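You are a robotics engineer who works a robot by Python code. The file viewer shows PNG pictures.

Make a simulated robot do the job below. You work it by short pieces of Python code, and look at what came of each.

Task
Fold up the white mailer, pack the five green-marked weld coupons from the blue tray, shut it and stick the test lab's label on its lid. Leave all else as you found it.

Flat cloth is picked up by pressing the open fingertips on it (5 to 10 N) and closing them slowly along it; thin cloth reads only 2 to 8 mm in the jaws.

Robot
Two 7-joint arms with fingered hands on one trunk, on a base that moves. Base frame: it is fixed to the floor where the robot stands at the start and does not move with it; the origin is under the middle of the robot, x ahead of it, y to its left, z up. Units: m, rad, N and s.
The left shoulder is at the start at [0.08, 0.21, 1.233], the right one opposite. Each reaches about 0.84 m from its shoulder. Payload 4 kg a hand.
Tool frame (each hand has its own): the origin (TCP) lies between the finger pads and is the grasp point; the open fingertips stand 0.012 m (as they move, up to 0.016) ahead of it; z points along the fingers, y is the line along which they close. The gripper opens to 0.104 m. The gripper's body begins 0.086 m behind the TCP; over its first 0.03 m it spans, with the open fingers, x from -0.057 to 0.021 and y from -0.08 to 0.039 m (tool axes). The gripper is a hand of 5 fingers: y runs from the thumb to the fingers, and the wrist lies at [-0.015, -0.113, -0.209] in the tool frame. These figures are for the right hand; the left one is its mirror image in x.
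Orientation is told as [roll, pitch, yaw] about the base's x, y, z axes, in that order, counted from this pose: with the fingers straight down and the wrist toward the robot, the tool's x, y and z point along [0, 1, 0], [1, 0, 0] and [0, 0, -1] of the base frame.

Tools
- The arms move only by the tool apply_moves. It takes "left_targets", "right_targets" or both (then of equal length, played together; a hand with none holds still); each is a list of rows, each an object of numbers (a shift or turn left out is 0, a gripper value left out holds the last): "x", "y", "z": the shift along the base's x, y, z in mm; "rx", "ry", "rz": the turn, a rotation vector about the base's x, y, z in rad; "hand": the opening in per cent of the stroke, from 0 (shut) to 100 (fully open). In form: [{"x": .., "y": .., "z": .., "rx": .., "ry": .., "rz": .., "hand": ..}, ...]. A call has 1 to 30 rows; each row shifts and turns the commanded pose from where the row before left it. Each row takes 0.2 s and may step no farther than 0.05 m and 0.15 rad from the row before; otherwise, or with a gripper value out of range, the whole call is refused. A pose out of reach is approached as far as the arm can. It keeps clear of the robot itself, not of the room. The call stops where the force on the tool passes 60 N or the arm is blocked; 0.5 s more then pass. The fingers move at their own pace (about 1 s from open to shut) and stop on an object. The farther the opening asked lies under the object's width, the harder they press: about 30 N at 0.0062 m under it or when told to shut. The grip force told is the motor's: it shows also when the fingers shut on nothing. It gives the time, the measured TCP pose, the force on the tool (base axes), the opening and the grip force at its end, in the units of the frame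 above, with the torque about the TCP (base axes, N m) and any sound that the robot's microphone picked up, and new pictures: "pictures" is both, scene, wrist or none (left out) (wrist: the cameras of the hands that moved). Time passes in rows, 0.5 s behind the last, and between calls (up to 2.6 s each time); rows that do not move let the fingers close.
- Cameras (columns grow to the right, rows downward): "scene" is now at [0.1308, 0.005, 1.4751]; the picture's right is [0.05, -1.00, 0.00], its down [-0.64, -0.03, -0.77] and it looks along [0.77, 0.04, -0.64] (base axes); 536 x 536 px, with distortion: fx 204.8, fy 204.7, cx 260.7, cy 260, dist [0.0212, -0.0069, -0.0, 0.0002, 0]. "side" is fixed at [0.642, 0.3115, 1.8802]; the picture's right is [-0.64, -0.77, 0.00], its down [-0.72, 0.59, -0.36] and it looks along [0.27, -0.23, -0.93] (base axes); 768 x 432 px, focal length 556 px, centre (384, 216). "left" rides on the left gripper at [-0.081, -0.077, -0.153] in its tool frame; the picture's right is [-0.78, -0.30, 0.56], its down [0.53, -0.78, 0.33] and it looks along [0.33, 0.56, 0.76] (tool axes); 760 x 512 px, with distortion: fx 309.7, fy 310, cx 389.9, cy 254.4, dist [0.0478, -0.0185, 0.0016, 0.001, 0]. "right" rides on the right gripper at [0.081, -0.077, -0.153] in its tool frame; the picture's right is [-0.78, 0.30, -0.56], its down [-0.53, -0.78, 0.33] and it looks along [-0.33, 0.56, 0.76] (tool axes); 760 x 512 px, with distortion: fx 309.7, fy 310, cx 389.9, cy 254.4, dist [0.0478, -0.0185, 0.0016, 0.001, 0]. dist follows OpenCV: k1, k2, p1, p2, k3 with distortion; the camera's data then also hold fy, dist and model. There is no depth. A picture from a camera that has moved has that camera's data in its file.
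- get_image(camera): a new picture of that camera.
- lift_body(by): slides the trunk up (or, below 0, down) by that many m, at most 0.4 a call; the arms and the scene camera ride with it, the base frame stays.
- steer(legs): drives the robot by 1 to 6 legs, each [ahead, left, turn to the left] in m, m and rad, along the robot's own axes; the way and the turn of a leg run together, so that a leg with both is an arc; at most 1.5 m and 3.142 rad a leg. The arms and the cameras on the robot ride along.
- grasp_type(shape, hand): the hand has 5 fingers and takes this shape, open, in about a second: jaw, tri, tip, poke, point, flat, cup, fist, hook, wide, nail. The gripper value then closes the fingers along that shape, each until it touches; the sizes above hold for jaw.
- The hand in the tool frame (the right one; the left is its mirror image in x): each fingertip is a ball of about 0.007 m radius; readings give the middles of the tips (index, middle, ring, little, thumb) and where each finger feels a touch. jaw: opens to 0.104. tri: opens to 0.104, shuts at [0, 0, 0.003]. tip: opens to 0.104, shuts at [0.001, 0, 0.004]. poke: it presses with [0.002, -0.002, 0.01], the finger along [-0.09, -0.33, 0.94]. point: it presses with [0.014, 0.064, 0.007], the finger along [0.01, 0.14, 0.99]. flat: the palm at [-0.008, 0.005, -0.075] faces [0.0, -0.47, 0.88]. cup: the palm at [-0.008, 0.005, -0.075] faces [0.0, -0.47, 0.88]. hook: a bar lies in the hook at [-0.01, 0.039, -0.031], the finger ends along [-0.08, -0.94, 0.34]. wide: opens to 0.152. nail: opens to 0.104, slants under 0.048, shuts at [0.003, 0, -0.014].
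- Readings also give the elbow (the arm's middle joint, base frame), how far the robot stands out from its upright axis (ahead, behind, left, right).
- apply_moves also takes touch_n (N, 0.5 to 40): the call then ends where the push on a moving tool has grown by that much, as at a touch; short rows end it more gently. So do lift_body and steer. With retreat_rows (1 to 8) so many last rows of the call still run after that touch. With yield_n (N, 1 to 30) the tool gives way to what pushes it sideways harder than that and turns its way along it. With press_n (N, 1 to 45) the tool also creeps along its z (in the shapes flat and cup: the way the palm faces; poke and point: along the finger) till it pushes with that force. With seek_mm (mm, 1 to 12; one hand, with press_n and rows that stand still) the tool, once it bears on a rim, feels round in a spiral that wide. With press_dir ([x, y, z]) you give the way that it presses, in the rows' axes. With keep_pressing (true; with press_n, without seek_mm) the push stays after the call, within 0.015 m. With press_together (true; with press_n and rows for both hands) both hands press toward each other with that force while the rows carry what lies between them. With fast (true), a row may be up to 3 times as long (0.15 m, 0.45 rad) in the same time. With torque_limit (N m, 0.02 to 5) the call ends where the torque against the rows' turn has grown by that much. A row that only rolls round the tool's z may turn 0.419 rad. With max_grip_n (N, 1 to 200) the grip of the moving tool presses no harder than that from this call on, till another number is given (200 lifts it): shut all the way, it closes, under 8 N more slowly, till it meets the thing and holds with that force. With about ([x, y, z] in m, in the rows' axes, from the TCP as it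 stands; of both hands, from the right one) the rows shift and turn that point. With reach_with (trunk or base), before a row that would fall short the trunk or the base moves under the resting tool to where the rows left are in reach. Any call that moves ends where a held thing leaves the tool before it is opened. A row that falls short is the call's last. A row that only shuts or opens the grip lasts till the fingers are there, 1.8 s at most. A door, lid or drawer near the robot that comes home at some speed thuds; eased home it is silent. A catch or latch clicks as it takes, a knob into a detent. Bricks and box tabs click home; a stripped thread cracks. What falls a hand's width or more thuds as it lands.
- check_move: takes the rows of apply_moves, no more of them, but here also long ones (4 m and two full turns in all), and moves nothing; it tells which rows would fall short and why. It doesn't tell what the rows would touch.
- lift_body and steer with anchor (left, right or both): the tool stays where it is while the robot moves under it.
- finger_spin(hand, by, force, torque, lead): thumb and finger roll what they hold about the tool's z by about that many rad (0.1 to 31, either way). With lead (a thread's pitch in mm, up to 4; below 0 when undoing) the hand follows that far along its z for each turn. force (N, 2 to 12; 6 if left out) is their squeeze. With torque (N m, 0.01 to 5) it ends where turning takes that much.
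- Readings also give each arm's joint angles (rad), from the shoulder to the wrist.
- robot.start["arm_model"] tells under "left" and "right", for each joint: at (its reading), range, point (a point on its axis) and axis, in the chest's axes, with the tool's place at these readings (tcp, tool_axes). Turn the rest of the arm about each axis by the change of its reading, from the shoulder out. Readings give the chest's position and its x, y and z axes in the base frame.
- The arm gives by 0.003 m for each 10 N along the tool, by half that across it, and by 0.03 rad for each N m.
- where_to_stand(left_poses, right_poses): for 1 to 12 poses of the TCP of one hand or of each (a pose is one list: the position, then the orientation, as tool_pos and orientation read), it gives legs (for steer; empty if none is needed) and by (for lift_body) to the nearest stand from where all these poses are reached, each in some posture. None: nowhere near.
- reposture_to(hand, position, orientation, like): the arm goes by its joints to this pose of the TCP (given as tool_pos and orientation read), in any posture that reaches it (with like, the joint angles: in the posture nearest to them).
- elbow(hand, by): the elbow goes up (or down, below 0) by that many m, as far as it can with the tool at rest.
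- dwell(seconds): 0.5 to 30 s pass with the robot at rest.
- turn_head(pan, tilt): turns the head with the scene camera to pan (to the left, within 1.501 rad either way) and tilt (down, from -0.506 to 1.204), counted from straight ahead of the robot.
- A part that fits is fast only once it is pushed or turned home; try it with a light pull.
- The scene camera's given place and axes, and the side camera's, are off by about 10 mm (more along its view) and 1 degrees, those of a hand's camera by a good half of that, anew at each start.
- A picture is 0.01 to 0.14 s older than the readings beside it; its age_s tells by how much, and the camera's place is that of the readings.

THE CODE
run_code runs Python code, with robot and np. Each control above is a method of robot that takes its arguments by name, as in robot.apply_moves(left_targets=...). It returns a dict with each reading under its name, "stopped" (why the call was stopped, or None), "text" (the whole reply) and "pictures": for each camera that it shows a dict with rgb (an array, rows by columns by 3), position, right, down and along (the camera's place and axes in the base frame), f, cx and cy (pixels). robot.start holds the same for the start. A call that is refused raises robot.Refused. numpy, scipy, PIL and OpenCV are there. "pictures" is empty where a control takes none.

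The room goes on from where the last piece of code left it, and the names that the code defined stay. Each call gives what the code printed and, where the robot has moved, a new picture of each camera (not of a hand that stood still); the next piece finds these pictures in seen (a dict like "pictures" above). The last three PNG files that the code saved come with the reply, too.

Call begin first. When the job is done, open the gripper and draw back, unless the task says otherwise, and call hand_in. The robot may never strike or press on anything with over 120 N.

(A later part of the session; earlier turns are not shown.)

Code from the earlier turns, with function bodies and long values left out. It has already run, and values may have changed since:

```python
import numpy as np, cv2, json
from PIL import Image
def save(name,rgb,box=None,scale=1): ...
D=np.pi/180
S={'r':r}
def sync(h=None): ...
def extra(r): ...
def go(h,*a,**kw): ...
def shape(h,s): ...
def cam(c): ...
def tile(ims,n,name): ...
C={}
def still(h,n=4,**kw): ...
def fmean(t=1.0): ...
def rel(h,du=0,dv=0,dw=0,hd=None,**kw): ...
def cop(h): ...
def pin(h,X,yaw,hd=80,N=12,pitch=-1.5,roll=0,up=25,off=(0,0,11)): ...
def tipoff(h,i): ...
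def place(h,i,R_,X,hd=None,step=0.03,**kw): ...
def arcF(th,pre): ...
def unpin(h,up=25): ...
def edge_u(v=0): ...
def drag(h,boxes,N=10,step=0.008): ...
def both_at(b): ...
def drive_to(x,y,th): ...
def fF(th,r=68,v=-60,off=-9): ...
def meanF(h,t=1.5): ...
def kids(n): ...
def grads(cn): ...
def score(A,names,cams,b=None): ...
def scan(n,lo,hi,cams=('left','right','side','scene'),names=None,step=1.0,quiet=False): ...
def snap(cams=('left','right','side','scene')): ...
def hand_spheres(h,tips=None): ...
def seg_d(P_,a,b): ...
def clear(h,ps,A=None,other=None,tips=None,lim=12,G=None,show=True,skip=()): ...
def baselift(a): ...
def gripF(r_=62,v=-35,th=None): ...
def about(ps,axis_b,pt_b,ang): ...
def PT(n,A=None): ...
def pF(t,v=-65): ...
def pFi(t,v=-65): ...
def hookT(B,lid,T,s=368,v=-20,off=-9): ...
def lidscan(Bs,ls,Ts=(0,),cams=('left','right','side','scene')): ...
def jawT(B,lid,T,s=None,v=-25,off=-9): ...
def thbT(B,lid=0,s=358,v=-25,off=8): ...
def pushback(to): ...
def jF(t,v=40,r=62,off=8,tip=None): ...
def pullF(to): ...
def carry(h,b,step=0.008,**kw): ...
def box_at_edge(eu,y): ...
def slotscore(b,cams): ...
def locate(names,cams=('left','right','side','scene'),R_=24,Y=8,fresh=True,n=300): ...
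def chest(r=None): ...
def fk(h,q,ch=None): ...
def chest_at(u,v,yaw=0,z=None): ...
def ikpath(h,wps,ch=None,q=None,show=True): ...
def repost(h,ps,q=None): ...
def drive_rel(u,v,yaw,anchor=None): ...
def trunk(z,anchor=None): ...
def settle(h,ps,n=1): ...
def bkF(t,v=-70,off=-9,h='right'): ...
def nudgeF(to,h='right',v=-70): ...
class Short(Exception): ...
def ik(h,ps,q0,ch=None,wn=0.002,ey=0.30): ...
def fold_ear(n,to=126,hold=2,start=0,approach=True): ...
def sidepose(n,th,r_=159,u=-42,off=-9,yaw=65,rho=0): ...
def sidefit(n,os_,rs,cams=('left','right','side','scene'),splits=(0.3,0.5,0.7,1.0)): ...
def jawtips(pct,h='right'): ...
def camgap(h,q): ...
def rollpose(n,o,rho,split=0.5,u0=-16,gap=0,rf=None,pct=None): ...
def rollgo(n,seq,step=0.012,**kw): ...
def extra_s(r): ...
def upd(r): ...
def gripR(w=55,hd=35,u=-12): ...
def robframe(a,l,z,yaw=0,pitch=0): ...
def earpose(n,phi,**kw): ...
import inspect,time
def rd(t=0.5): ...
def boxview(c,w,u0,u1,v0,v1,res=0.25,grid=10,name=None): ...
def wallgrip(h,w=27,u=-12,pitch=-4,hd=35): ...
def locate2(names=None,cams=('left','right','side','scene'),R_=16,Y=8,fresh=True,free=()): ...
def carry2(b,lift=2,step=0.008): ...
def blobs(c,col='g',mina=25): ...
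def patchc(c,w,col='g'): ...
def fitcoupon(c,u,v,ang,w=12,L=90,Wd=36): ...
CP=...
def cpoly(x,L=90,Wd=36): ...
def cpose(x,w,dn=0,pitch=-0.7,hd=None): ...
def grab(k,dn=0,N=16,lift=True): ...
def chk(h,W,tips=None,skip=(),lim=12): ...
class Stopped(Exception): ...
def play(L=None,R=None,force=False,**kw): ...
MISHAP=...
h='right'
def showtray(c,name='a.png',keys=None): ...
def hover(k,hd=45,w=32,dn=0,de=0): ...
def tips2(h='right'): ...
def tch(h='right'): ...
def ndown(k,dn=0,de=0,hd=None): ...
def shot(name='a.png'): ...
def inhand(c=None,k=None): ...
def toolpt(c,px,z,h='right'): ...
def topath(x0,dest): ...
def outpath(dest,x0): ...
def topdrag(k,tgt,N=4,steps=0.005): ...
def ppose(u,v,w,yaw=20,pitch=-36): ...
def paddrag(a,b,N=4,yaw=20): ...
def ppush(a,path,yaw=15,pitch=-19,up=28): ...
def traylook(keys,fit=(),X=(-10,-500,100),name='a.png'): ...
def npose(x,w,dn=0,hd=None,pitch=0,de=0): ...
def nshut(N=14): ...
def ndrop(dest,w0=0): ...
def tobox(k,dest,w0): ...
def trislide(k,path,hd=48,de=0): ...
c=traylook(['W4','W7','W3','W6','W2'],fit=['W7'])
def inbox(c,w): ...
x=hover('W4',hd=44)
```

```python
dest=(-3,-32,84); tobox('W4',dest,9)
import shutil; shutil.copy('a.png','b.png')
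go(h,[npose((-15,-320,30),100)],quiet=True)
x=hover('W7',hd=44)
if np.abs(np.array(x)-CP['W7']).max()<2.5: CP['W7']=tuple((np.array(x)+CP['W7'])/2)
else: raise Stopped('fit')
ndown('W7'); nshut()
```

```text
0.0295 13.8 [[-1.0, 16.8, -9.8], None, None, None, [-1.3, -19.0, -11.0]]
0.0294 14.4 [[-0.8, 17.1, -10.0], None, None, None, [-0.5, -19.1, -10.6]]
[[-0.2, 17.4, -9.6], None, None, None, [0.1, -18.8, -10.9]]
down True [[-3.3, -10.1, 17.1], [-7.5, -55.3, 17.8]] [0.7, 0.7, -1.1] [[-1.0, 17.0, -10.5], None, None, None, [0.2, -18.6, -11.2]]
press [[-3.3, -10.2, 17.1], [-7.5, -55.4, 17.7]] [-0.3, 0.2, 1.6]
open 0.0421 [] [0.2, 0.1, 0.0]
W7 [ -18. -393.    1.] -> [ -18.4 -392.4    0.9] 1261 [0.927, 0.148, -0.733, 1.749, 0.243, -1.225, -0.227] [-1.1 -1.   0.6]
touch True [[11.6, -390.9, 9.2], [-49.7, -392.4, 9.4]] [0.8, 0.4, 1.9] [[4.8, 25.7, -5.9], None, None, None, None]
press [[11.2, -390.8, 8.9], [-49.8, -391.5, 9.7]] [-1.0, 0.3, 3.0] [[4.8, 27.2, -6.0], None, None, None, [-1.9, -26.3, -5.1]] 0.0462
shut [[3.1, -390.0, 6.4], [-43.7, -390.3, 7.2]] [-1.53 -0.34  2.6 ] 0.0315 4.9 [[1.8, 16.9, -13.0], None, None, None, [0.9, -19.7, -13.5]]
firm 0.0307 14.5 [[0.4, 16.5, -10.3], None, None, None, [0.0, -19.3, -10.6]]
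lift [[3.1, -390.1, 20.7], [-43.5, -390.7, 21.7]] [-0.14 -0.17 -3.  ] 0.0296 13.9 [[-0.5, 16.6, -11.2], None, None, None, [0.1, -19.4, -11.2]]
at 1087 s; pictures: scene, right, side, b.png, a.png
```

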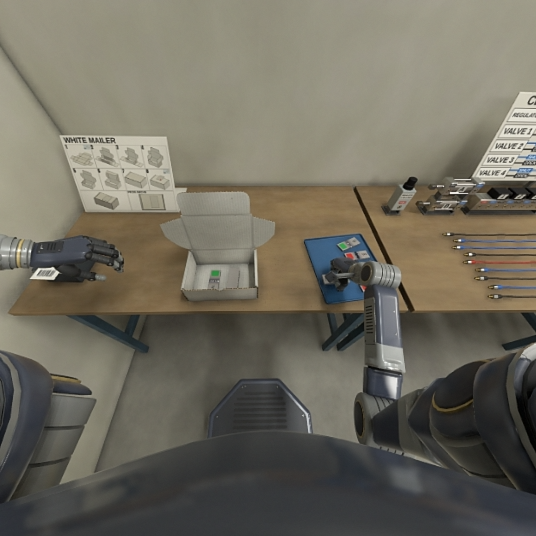

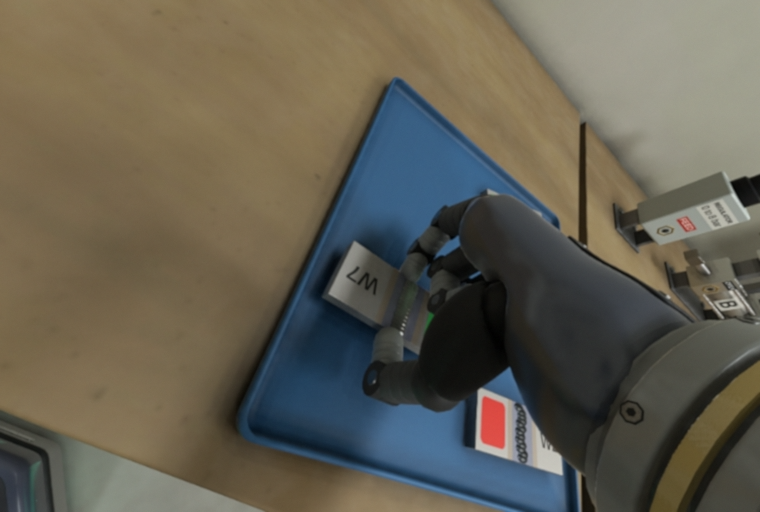

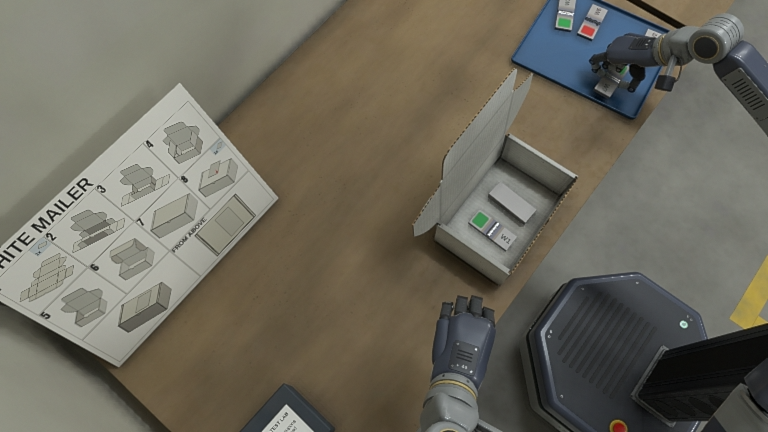

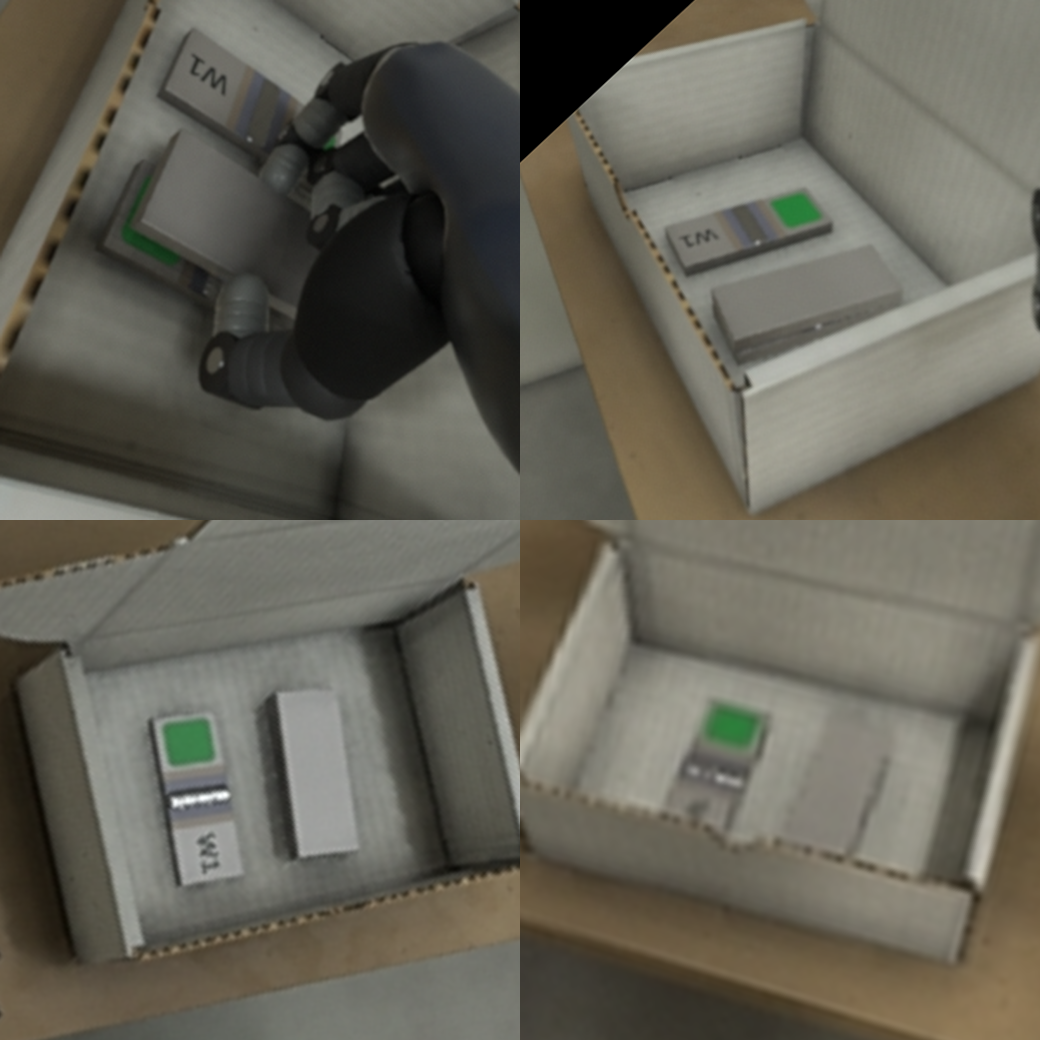

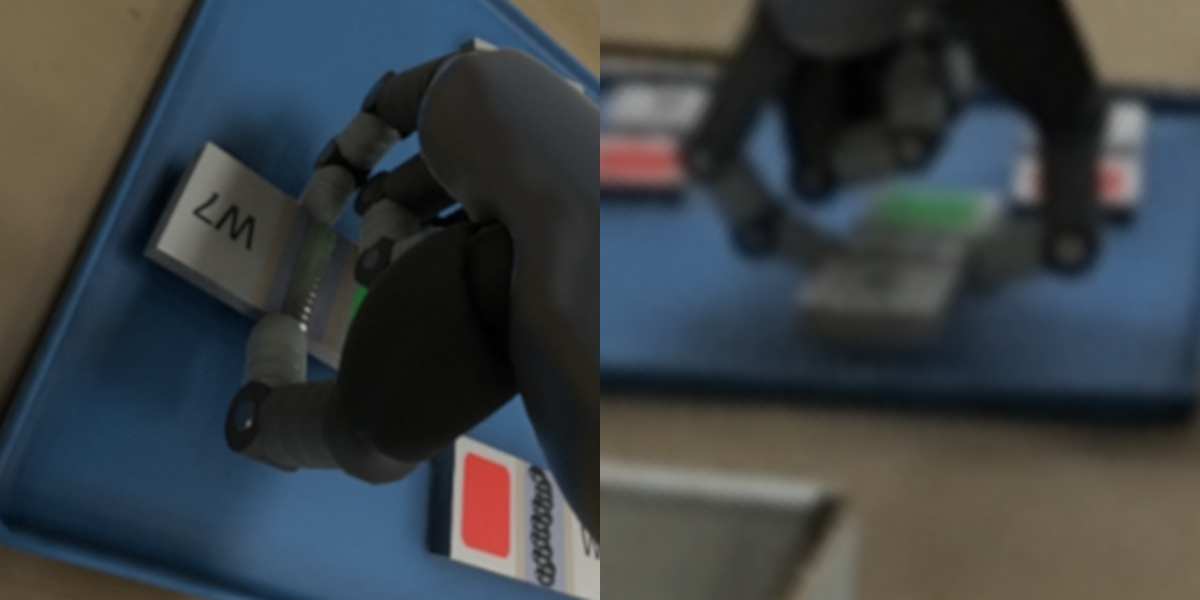

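```python
dest=(-3,35,84); tobox('W7',dest,9)
shutil.copy('a.png','b.png')
go(h,[npose((0,-330,30),110)],quiet=True)
shape(h,'tri'); sync(h); rel(h,0,0,0,hd=45,quiet=True)
c=traylook(['W3','W6','W2'],fit=['W3'],X=(60,-540,100),name='c.png')
trislide('W3',[(135,-455,20),(110,-400,12),(60,-390,5)],hd=45)
c=traylook(['W3','W6','W2'],fit=['W3'])
```

```text
0.0295 14.1 [[-0.7, 17.8, -9.9], None, None, None, [1.0, -19.1, -9.9]]
0.0293 14.1 [[-0.5, 17.0, -10.2], None, None, None, [-0.8, -18.5, -9.6]]
[[-0.1, 17.1, -10.2], None, None, None, [-0.8, -19.1, -9.3]]
down True [[-3.1, 55.7, 19.0], [-7.5, 10.3, 19.8]] [1.3, -0.2, -2.2] [[-0.4, 16.8, -10.1], None, None, None, [0.5, -19.7, -10.8]]
press [[-3.2, 55.7, 18.7], [-7.6, 10.3, 19.5]] [-0.1, -0.1, 0.9]
open 0.0425 [None, None, None, None, [0.3, -49.3, -11.8]] [0.0, 0.1, 1.9]
W3 [ 150.7 -493.4   23.4] 1890
touch [[174.5, -474.8, 9.7], [122.7, -505.6, 9.3]] []
grip 0.0326 7.2 [[9.1, 16.5, 4.7], [-8.7, 16.8, 4.3], None, None, [-0.1, -19.2, 3.7]]
slid [[79.7, -380.8, 11.1], [35.4, -393.6, 11.4]] [0.7, -0.4, 0.0] 0.0306
W3 [  56. -389.    7.] 1890
at 1134 s; pictures: scene, right, side, b.png, c.png, a.png
```

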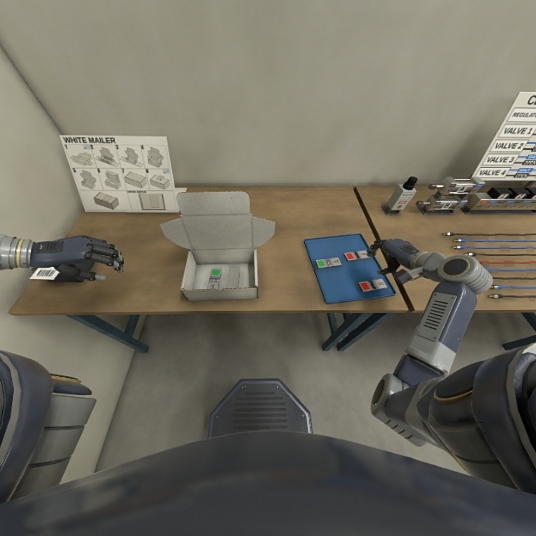

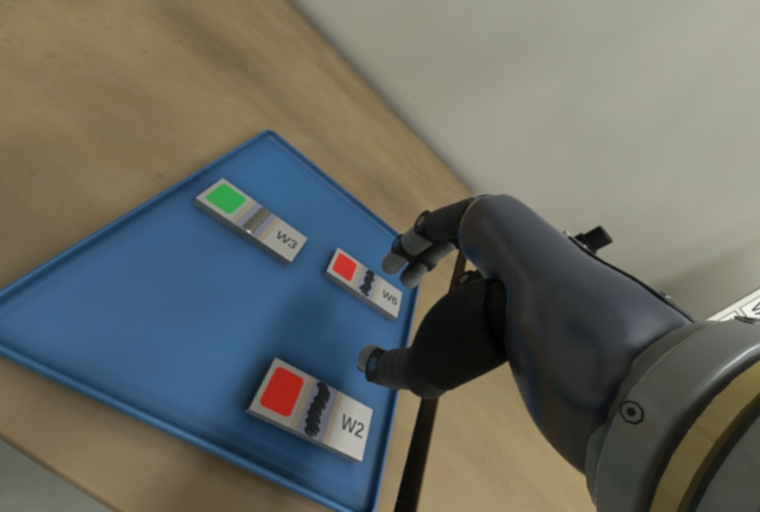

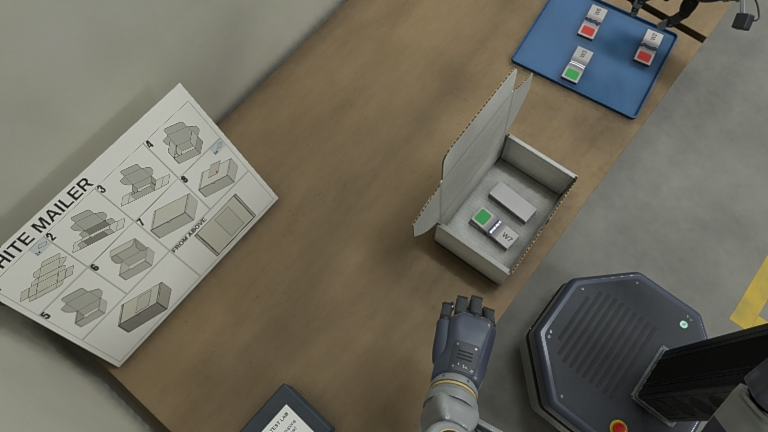

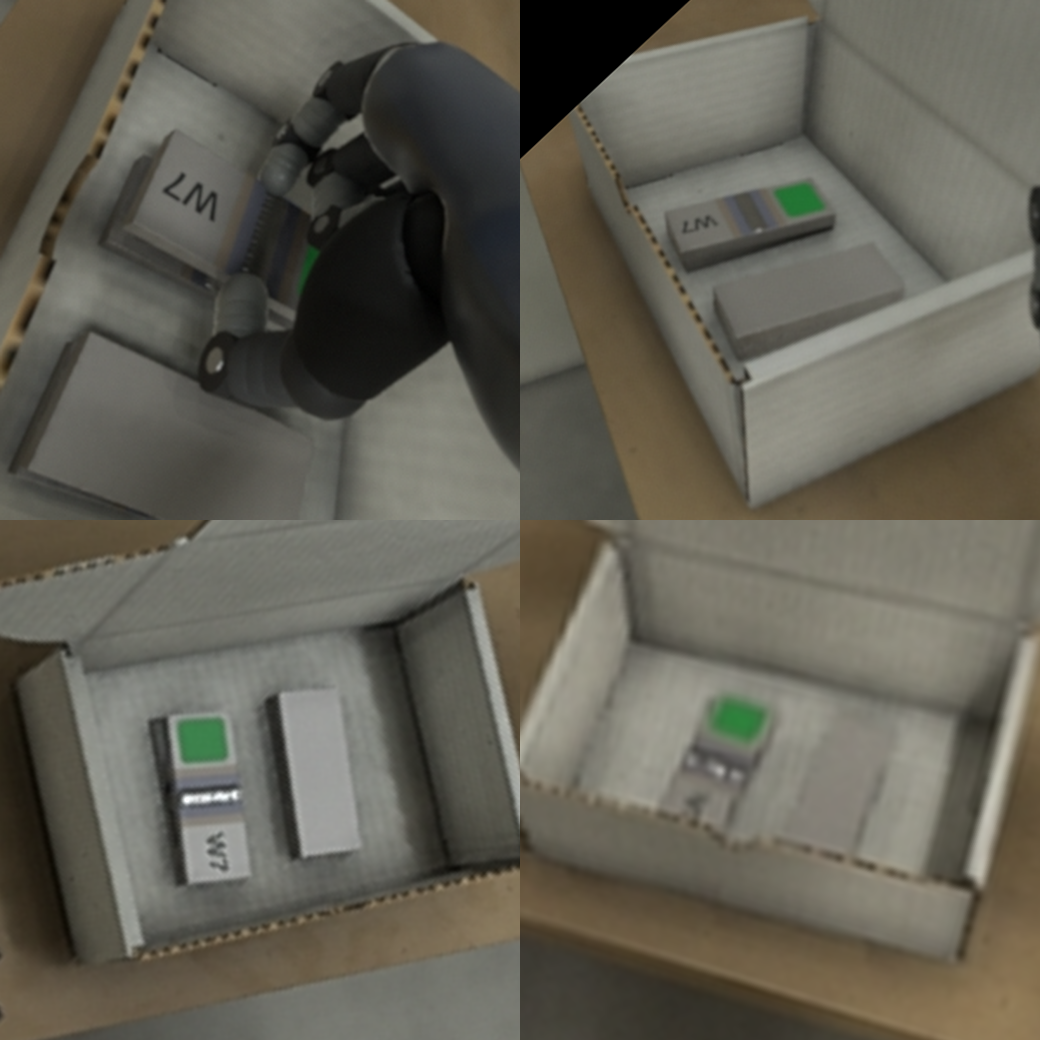

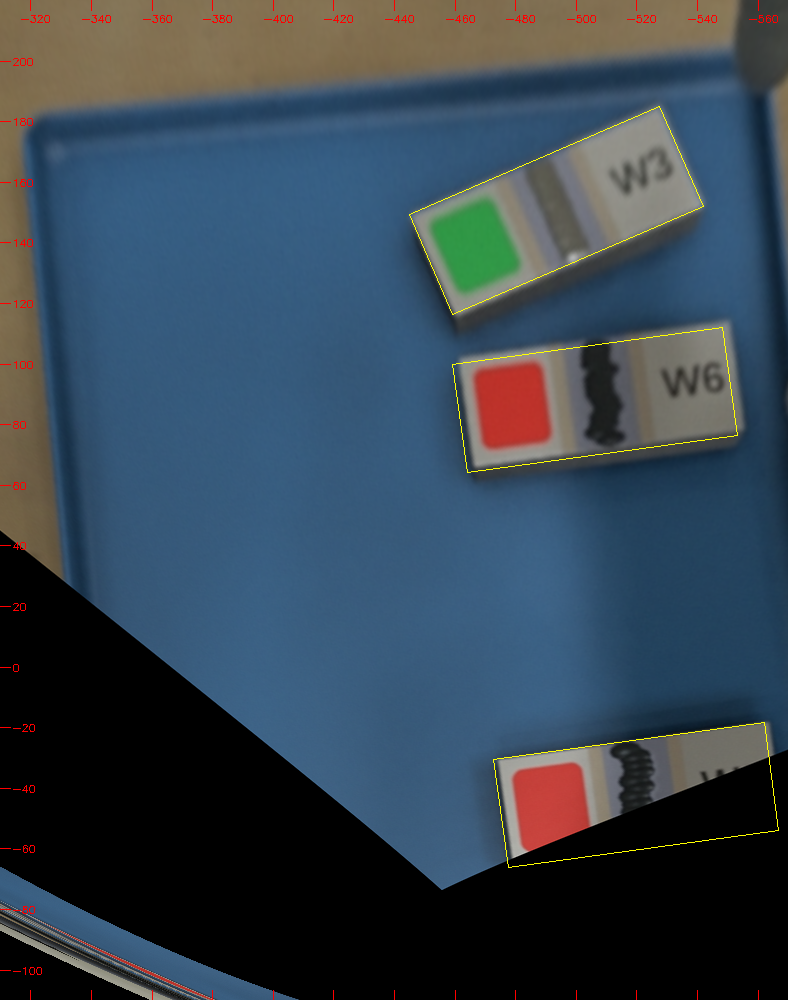

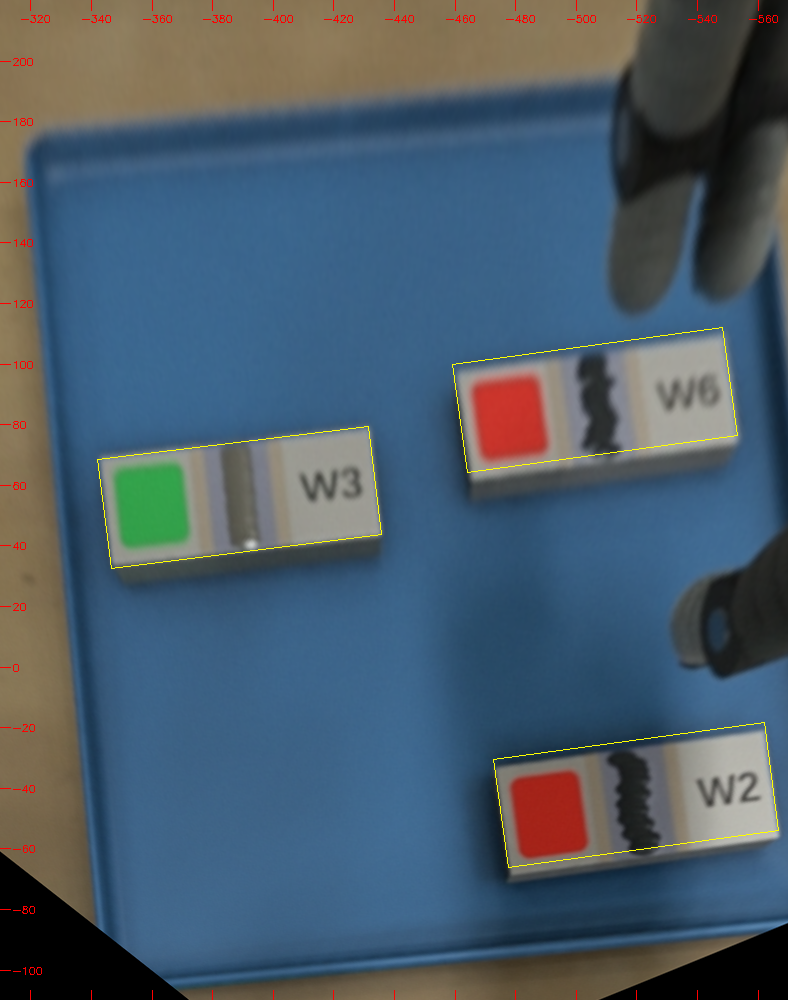

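```python
shape(h,'nail'); sync(h); rel(h,0,0,0,hd=44,quiet=True)
x=hover('W3',hd=44)
if np.abs(np.array(x)-CP['W3']).max()<4: CP['W3']=tuple(np.array(x)*0.75+np.array(CP['W3'])*0.25)
else: raise Stopped('fit')
ndown('W3'); nshut(); shutil.copy('a.png','b.png')
t_=tch()
if not(t_ and t_[0] and t_[4] and t_[0][2]<-9.3 and t_[4][2]<-9.3): raise Stopped('grip')
dest=(-3,-32,84); tobox('W3',dest,17)
```

```text
W3 [  56. -389.    7.] -> [  59.4 -387.5    5.8] 1302 [0.689, 0.41, -0.634, 1.466, 0.372, -1.161, -0.204] [-0.2 -0.7  0.3]
touch True [[87.6, -383.4, 8.6], [26.8, -389.9, 9.5]] [0.2, 0.0, 1.0] [None, None, None, None, [-2.2, -25.0, -6.5]]
press [[88.7, -381.7, 8.6], [27.9, -388.3, 9.5]] [0.5, 0.2, 3.7] [[5.2, 26.7, -5.6], None, None, None, [-2.2, -24.7, -5.8]] 0.0459
shut [[80.5, -382.1, 7.9], [33.9, -388.6, 9.0]] [-1.5   0.16  3.1 ] 0.0319 5.1 [[2.5, 17.4, -10.8], None, None, None, [-0.4, -19.2, -12.1]]
firm 0.0305 14.0 [[0.6, 17.4, -9.9], None, None, None, [0.2, -18.9, -11.2]]
lift [[80.1, -383.2, 19.9], [33.5, -388.5, 20.9]] [-0.78 -0.22 -1.9 ] 0.0292 14.0 [[1.1, 16.9, -10.7], None, None, None, [-0.2, -18.6, -10.3]]
0.0292 13.9 [[0.1, 16.8, -11.6], None, None, None, [-0.6, -18.9, -9.9]]
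Traceback (most recent call last):
  File "code140", line 8, in <module>
    dest=(-3,-32,84); tobox('W3',dest,17)
                      ~~~~~^^^^^^^^^^^^^^
  File "code134", line 13, in tobox
    r=go(h,W[3:],step=0.02,astep=0.06,quiet=True); print(r['right_width'],r['right_grasp_force'],tch())
  File "code5", line 67, in go
    def go(h,*a,**kw): return play(**{h[0].upper():(a[0] if len(a)==1 else tuple(a))},**kw)
                              ~~~~^^^^^^^^^^^^^^^^^^^^^^^^^^^^^^^^^^^^^^^^^^^^^^^^^^^^^^^^^
  File "code115", line 5, in play
    if r['stopped'] and not ('touch_n' in kw and 'changed by as much as was asked' in r['stopped']): raise Stopped(r['stopped'])
                                                                                                     ^^^^^^^^^^^^^^^^^^^^^^^^^^^
Stopped: stopped in row 7 (right hand): the held thing left the tool; the commanded pose is now the measured one
at 1153 s; pictures: scene, right, side, a.png, b.png
```

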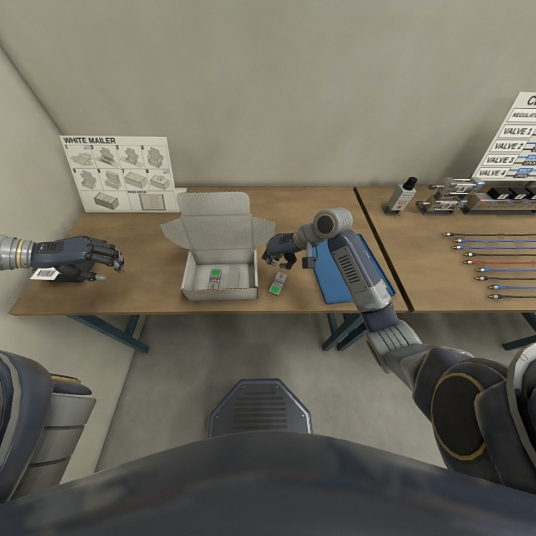

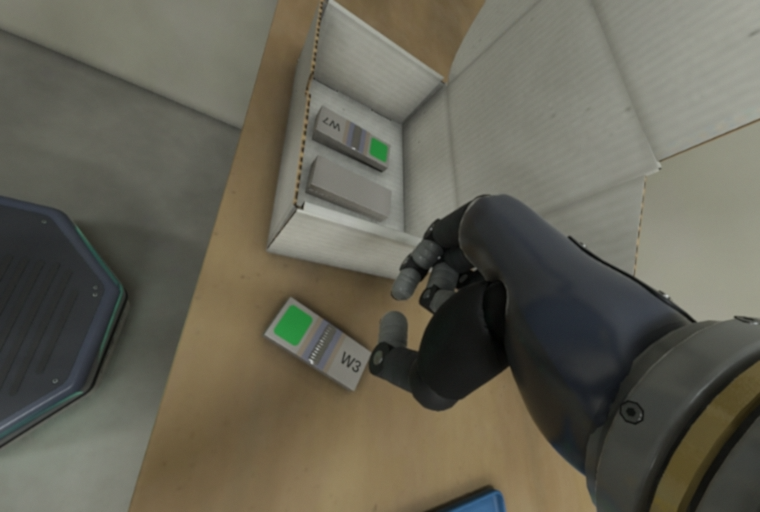

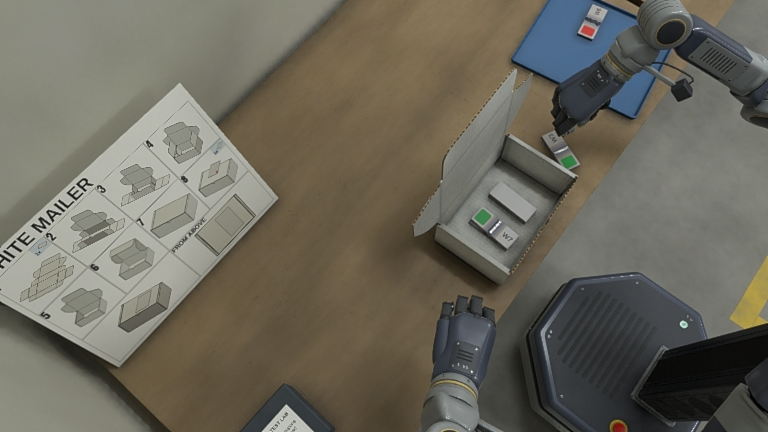

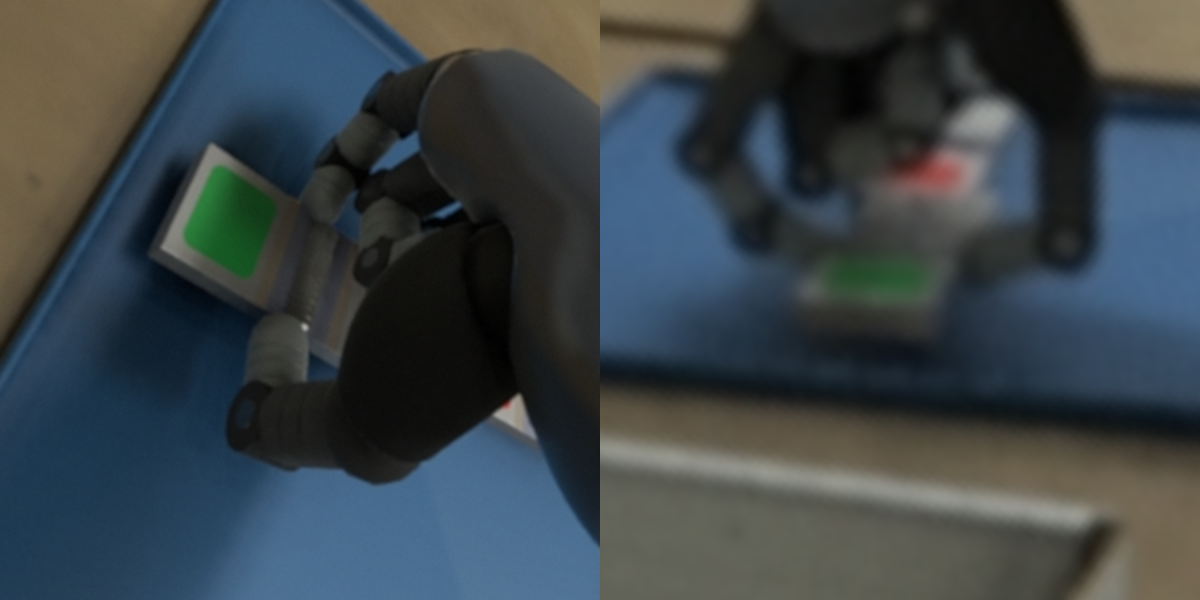

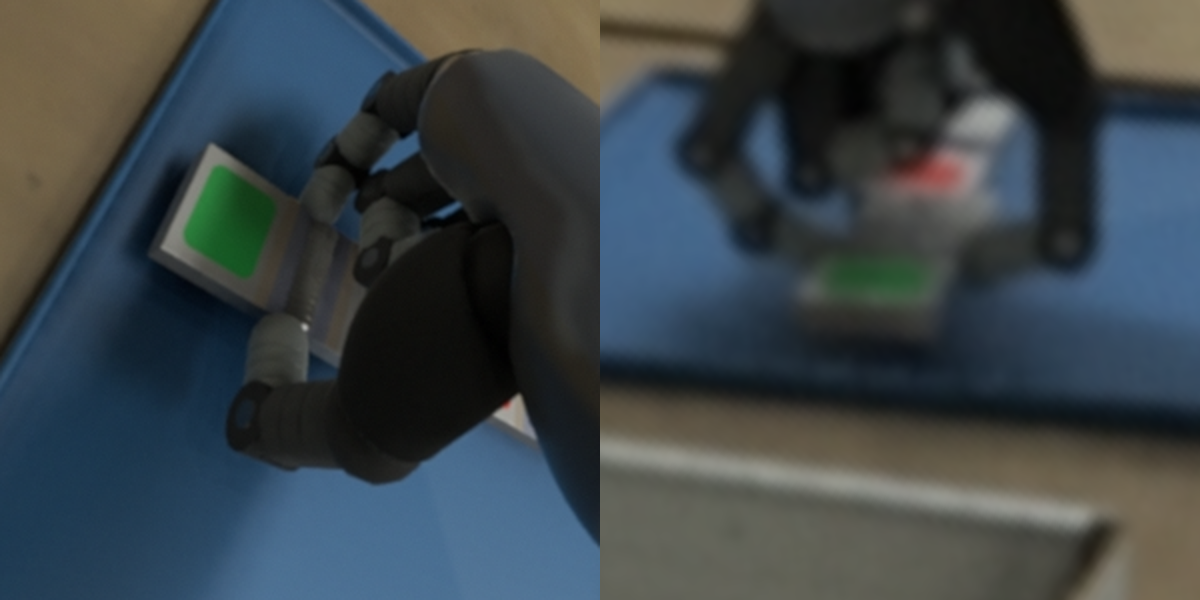

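```python
MISHAP.append('W3 slipped and fell ~11 cm onto the bench next to the box')
extra(S['r'])
sync(h); rel(h,-10,-30,0,hd=44,quiet=True); still(h,3,quiet=True); c=cam('right')
im=boxview(c,6,-110,70,-290,-110,res=0.25,grid=20)
bl=[(70-yy.mean()*.25,-110-xx.mean()*.25,len(xx)/16) for xx,yy in blobs(dict(rgb=im),'g',2000)]; print(bl)
def fitc2(c,u,v,ang,w):
    c2=dict(c); im=c['rgb'].astype(np.float32); c2['rgb']=np.clip(128+2.5*(im[...,2:3]-im[...,0:1]),0,255).repeat(3,2)
    return fitcoupon(c2,u,v,ang,w=w)
x=(bl[0][0]+29.5*np.sin(62*D),bl[0][1]-29.5*np.cos(62*D),62)
for i in range(2): x,s=fitc2(c,*x,6)
print(x,s); CP['W3']=tuple(x)
P=cpoly(x); cv2.polylines(im,[np.round(np.c_[(-110-P[:,1])/0.25,(70-P[:,0])/0.25]).astype(np.int32)],True,(255,255,0),1); save('a.png',im)
clear(h,npose(x,5),lim=25)
```

```text
| right joints allow a turn about the tool's z of: [4.189, -2.618]
  | stopped in row 7 (right hand): the held thing left the tool; the commanded pose is now the measured one
[(np.float64(-43.618155549025374), np.float64(-176.2073905377608), 638.0625)]
[ -19.6195 -192.5686   63.8907] 945.1690673828125
R clear: idxT-table:-2 thbT-table:1 idx-table:8 idx-oR:11 thb-table:14 idx-eFR:15 idx-eBR:15 mid-table:19 idx-iR:20 ring-table:24
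at 1155 s; pictures: scene, right, side, a.png
```

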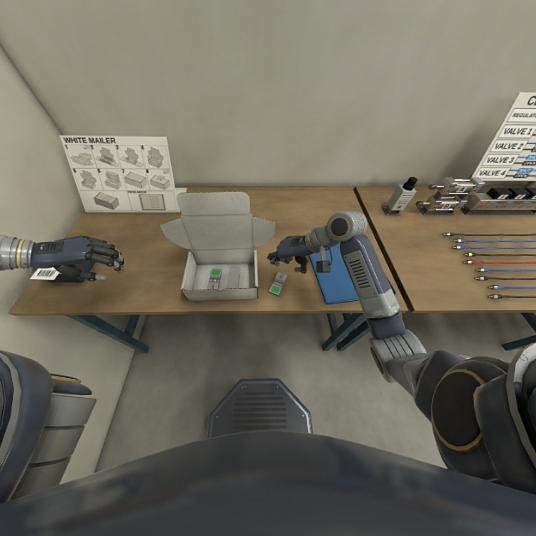

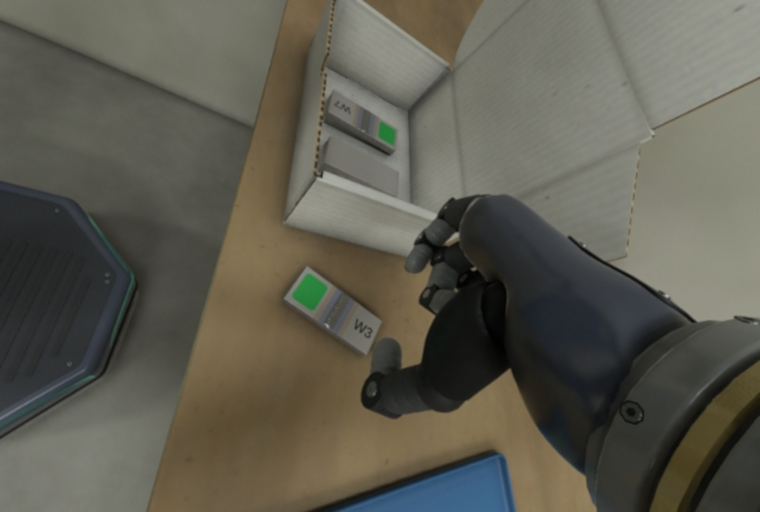

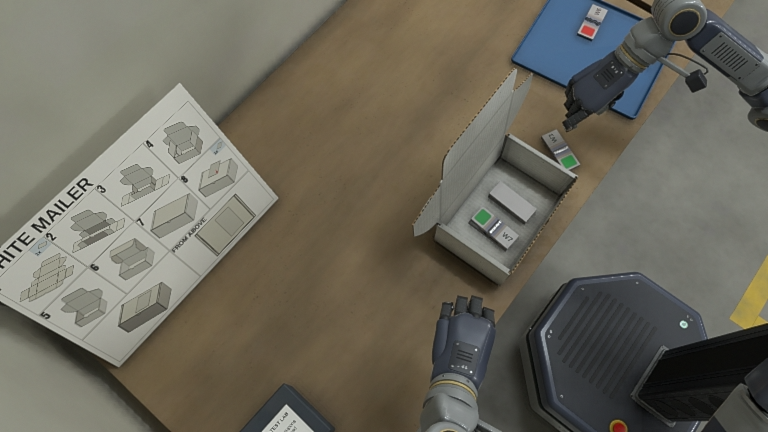

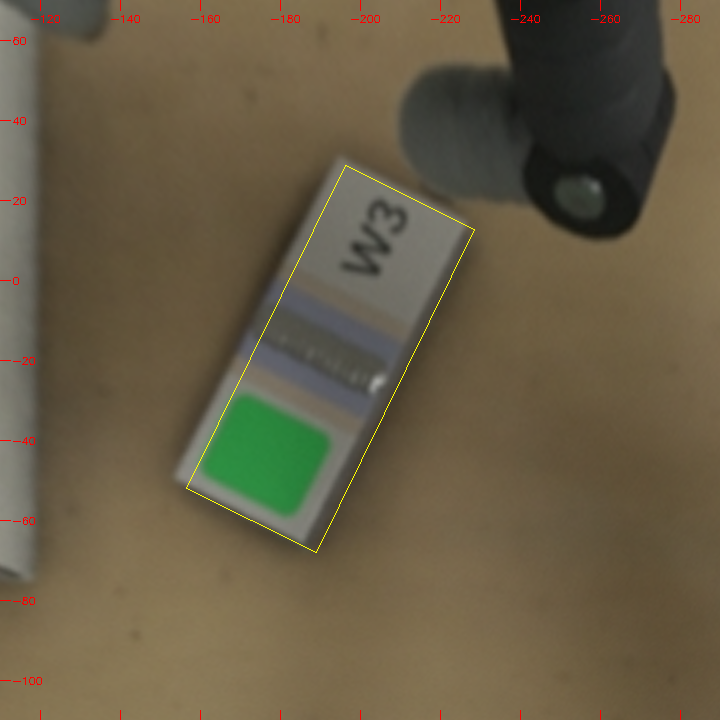

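```python
CP['W3']=(-16.9,-189.3,63.9)
exec(inspect.getsource(trislide).replace("cpose(x,5)","cpose(x,1)"))
shape(h,'tri'); sync(h); rel(h,0,0,0,hd=45,quiet=True)
clear(h,cpose(CP['W3'],6),lim=15)
trislide('W3',[(-5,-222,72)],hd=45)
shape(h,'nail'); sync(h); rel(h,0,0,0,hd=44,quiet=True)
go(h,npose(CP['W3'],60,hd=44),quiet=True); settle(h,npose(CP['W3'],32)); still(h,2,quiet=True); c=cam('right')
im=boxview(c,6,-90,90,-310,-130,res=0.25,grid=20)
bl=[(90-yy.mean()*.25,-130-xx.mean()*.25,len(xx)/16) for xx,yy in blobs(dict(rgb=im),'g',2000)]; print(bl)
x,s=fitc2(c,*CP['W3'],6); a=x[2]; x2=(bl[0][0]+29.7*np.sin(a*D),bl[0][1]-29.7*np.cos(a*D),a); print(x,s,x2)
P=cpoly(x2); cv2.polylines(im,[np.round(np.c_[(-130-P[:,1])/0.25,(90-P[:,0])/0.25]).astype(np.int32)],True,(255,255,0),1); save('a.png',im)
```

```text
R clear: idxT-table:0 midT-table:0 thbT-table:1 mid-table:12 idx-table:13
touch [[-9.7, -157.9, 6.2], [-29.4, -216.9, 6.7]] [None, None, None, None, [4.3, -35.0, 12.1]]
grip 0.0297 7.5 [[7.5, 13.5, 4.2], [-8.4, 12.8, 4.9], None, None, [-0.1, -22.6, 2.4]]
slid [[-5.4, -201.7, 7.2], [-12.9, -249.8, 8.0]] [-0.7, -0.7, -0.6] 0.0293
[(np.float64(-34.96952724042637), np.float64(-217.10410086853534), 633.25)]
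[  -8.5298 -226.1351   70.7454] 720.1278686523438 (np.float64(-6.9308614038653715), np.float64(-226.8981407962499), np.float64(70.74544772669219))
at 1176 s; pictures: scene, right, side, a.png
```

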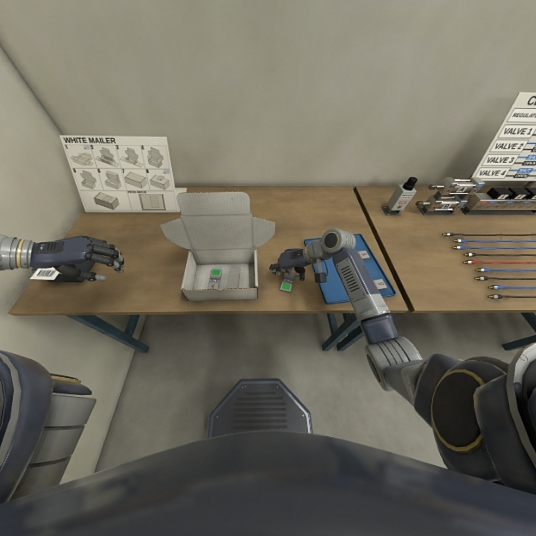

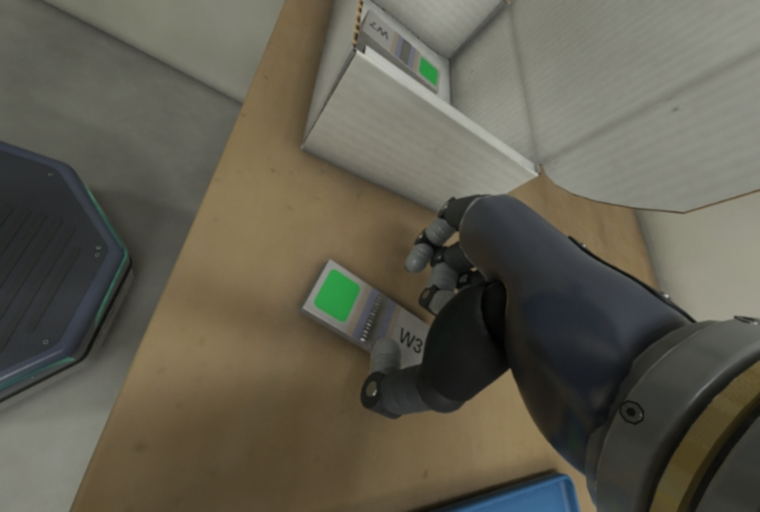

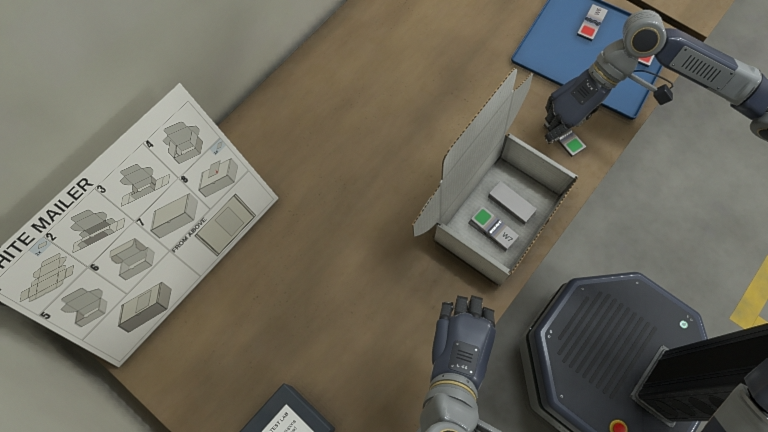

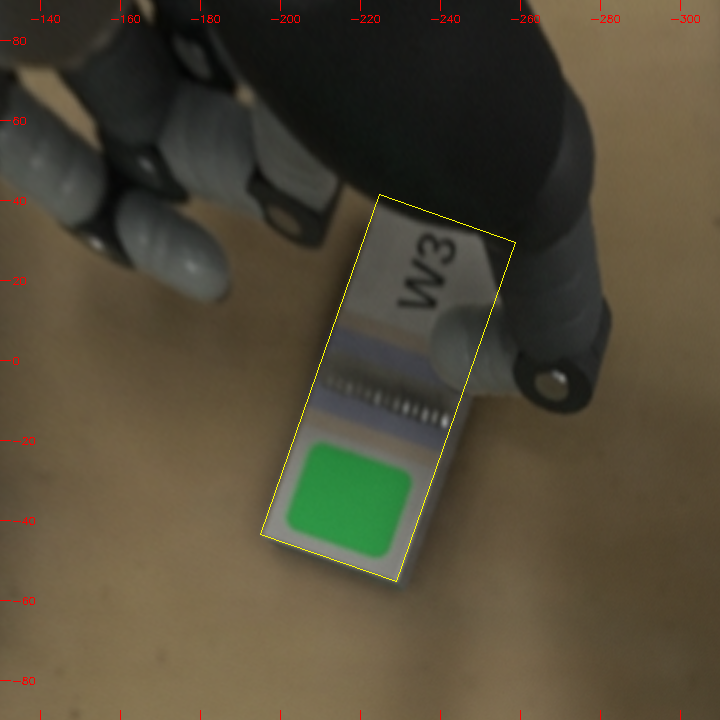

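```python
CP['W3']=tuple(float(a) for a in x2)
exec(inspect.getsource(ndown).replace("npose(CP[k],4,","npose(CP[k],0,"))
settle(h,npose(CP['W3'],25)); ndown('W3'); nshut(N=11)
ims=[]
for i in range(4):
    f=fmean(1.5); print(f[h],S['r']['right_width'],S['r']['right_grasp_force'],tch(),np.round(tipoff(h,0),1),np.round(tipoff(h,4),1))
    ims.append(np.array(Image.fromarray(cam('right')['rgb']).crop((300,210,470,380)).resize((400,400),Image.LANCZOS)))
tile(ims,2,'b.png')
```

```text
touch True [[1.3, -196.4, 5.3], [-19.3, -252.3, 6.7]] [1.0, 0.8, -0.2] []
press [[1.0, -196.4, 5.0], [-19.5, -252.3, 6.4]] [0.6, 0.8, 4.3] [[5.4, 27.0, -6.0], None, None, None, [-2.5, -24.6, -5.5]] 0.0454
shut [[-3.2, -204.5, 4.4], [-17.8, -248.8, 5.9]] [ 0.39 -0.92  2.3 ] 0.0323 4.8 [[2.5, 17.5, -11.5], None, None, None, [1.4, -18.7, -13.3]]
firm 0.0306 10.8 [[1.0, 16.4, -11.3], None, None, None, [0.2, -18.8, -10.9]]
lift [[-3.6, -205.5, 14.9], [-17.1, -250.9, 16.2]] [-0.1   0.02 -2.8 ] 0.0299 11.4 [[0.6, 17.2, -10.6], None, None, None, [-0.5, -18.8, -12.7]]
[-0.05 -0.61 -3.4 ] 0.0297 10.7 [[1.6, 17.0, -12.1], None, None, None, [1.1, -19.2, -11.3]] [  3.6  22.7 -12.8] [  2.5 -23.8 -14.2]
[-0.9   0.53 -2.8 ] 0.0297 11.6 [[0.8, 16.9, -10.9], None, None, None, [0.0, -19.7, -10.8]] [  1.2  22.  -12.3] [  2.5 -23.4 -14.3]
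[ 0.34 -0.29 -2.9 ] 0.0297 11.4 [[1.2, 17.2, -11.1], None, None, None, [-0.8, -18.5, -11.0]] [  1.2  22.  -12.3] [  2.5 -23.4 -14.3]
[ 0.1  -0.44 -2.7 ] 0.0297 11.1 [[0.7, 16.9, -10.9], None, None, None, [0.3, -19.0, -10.9]] [  1.2  22.  -12.3] [  2.5 -23.4 -14.3]
at 1191 s; pictures: scene, right, side, a.png, b.png
```

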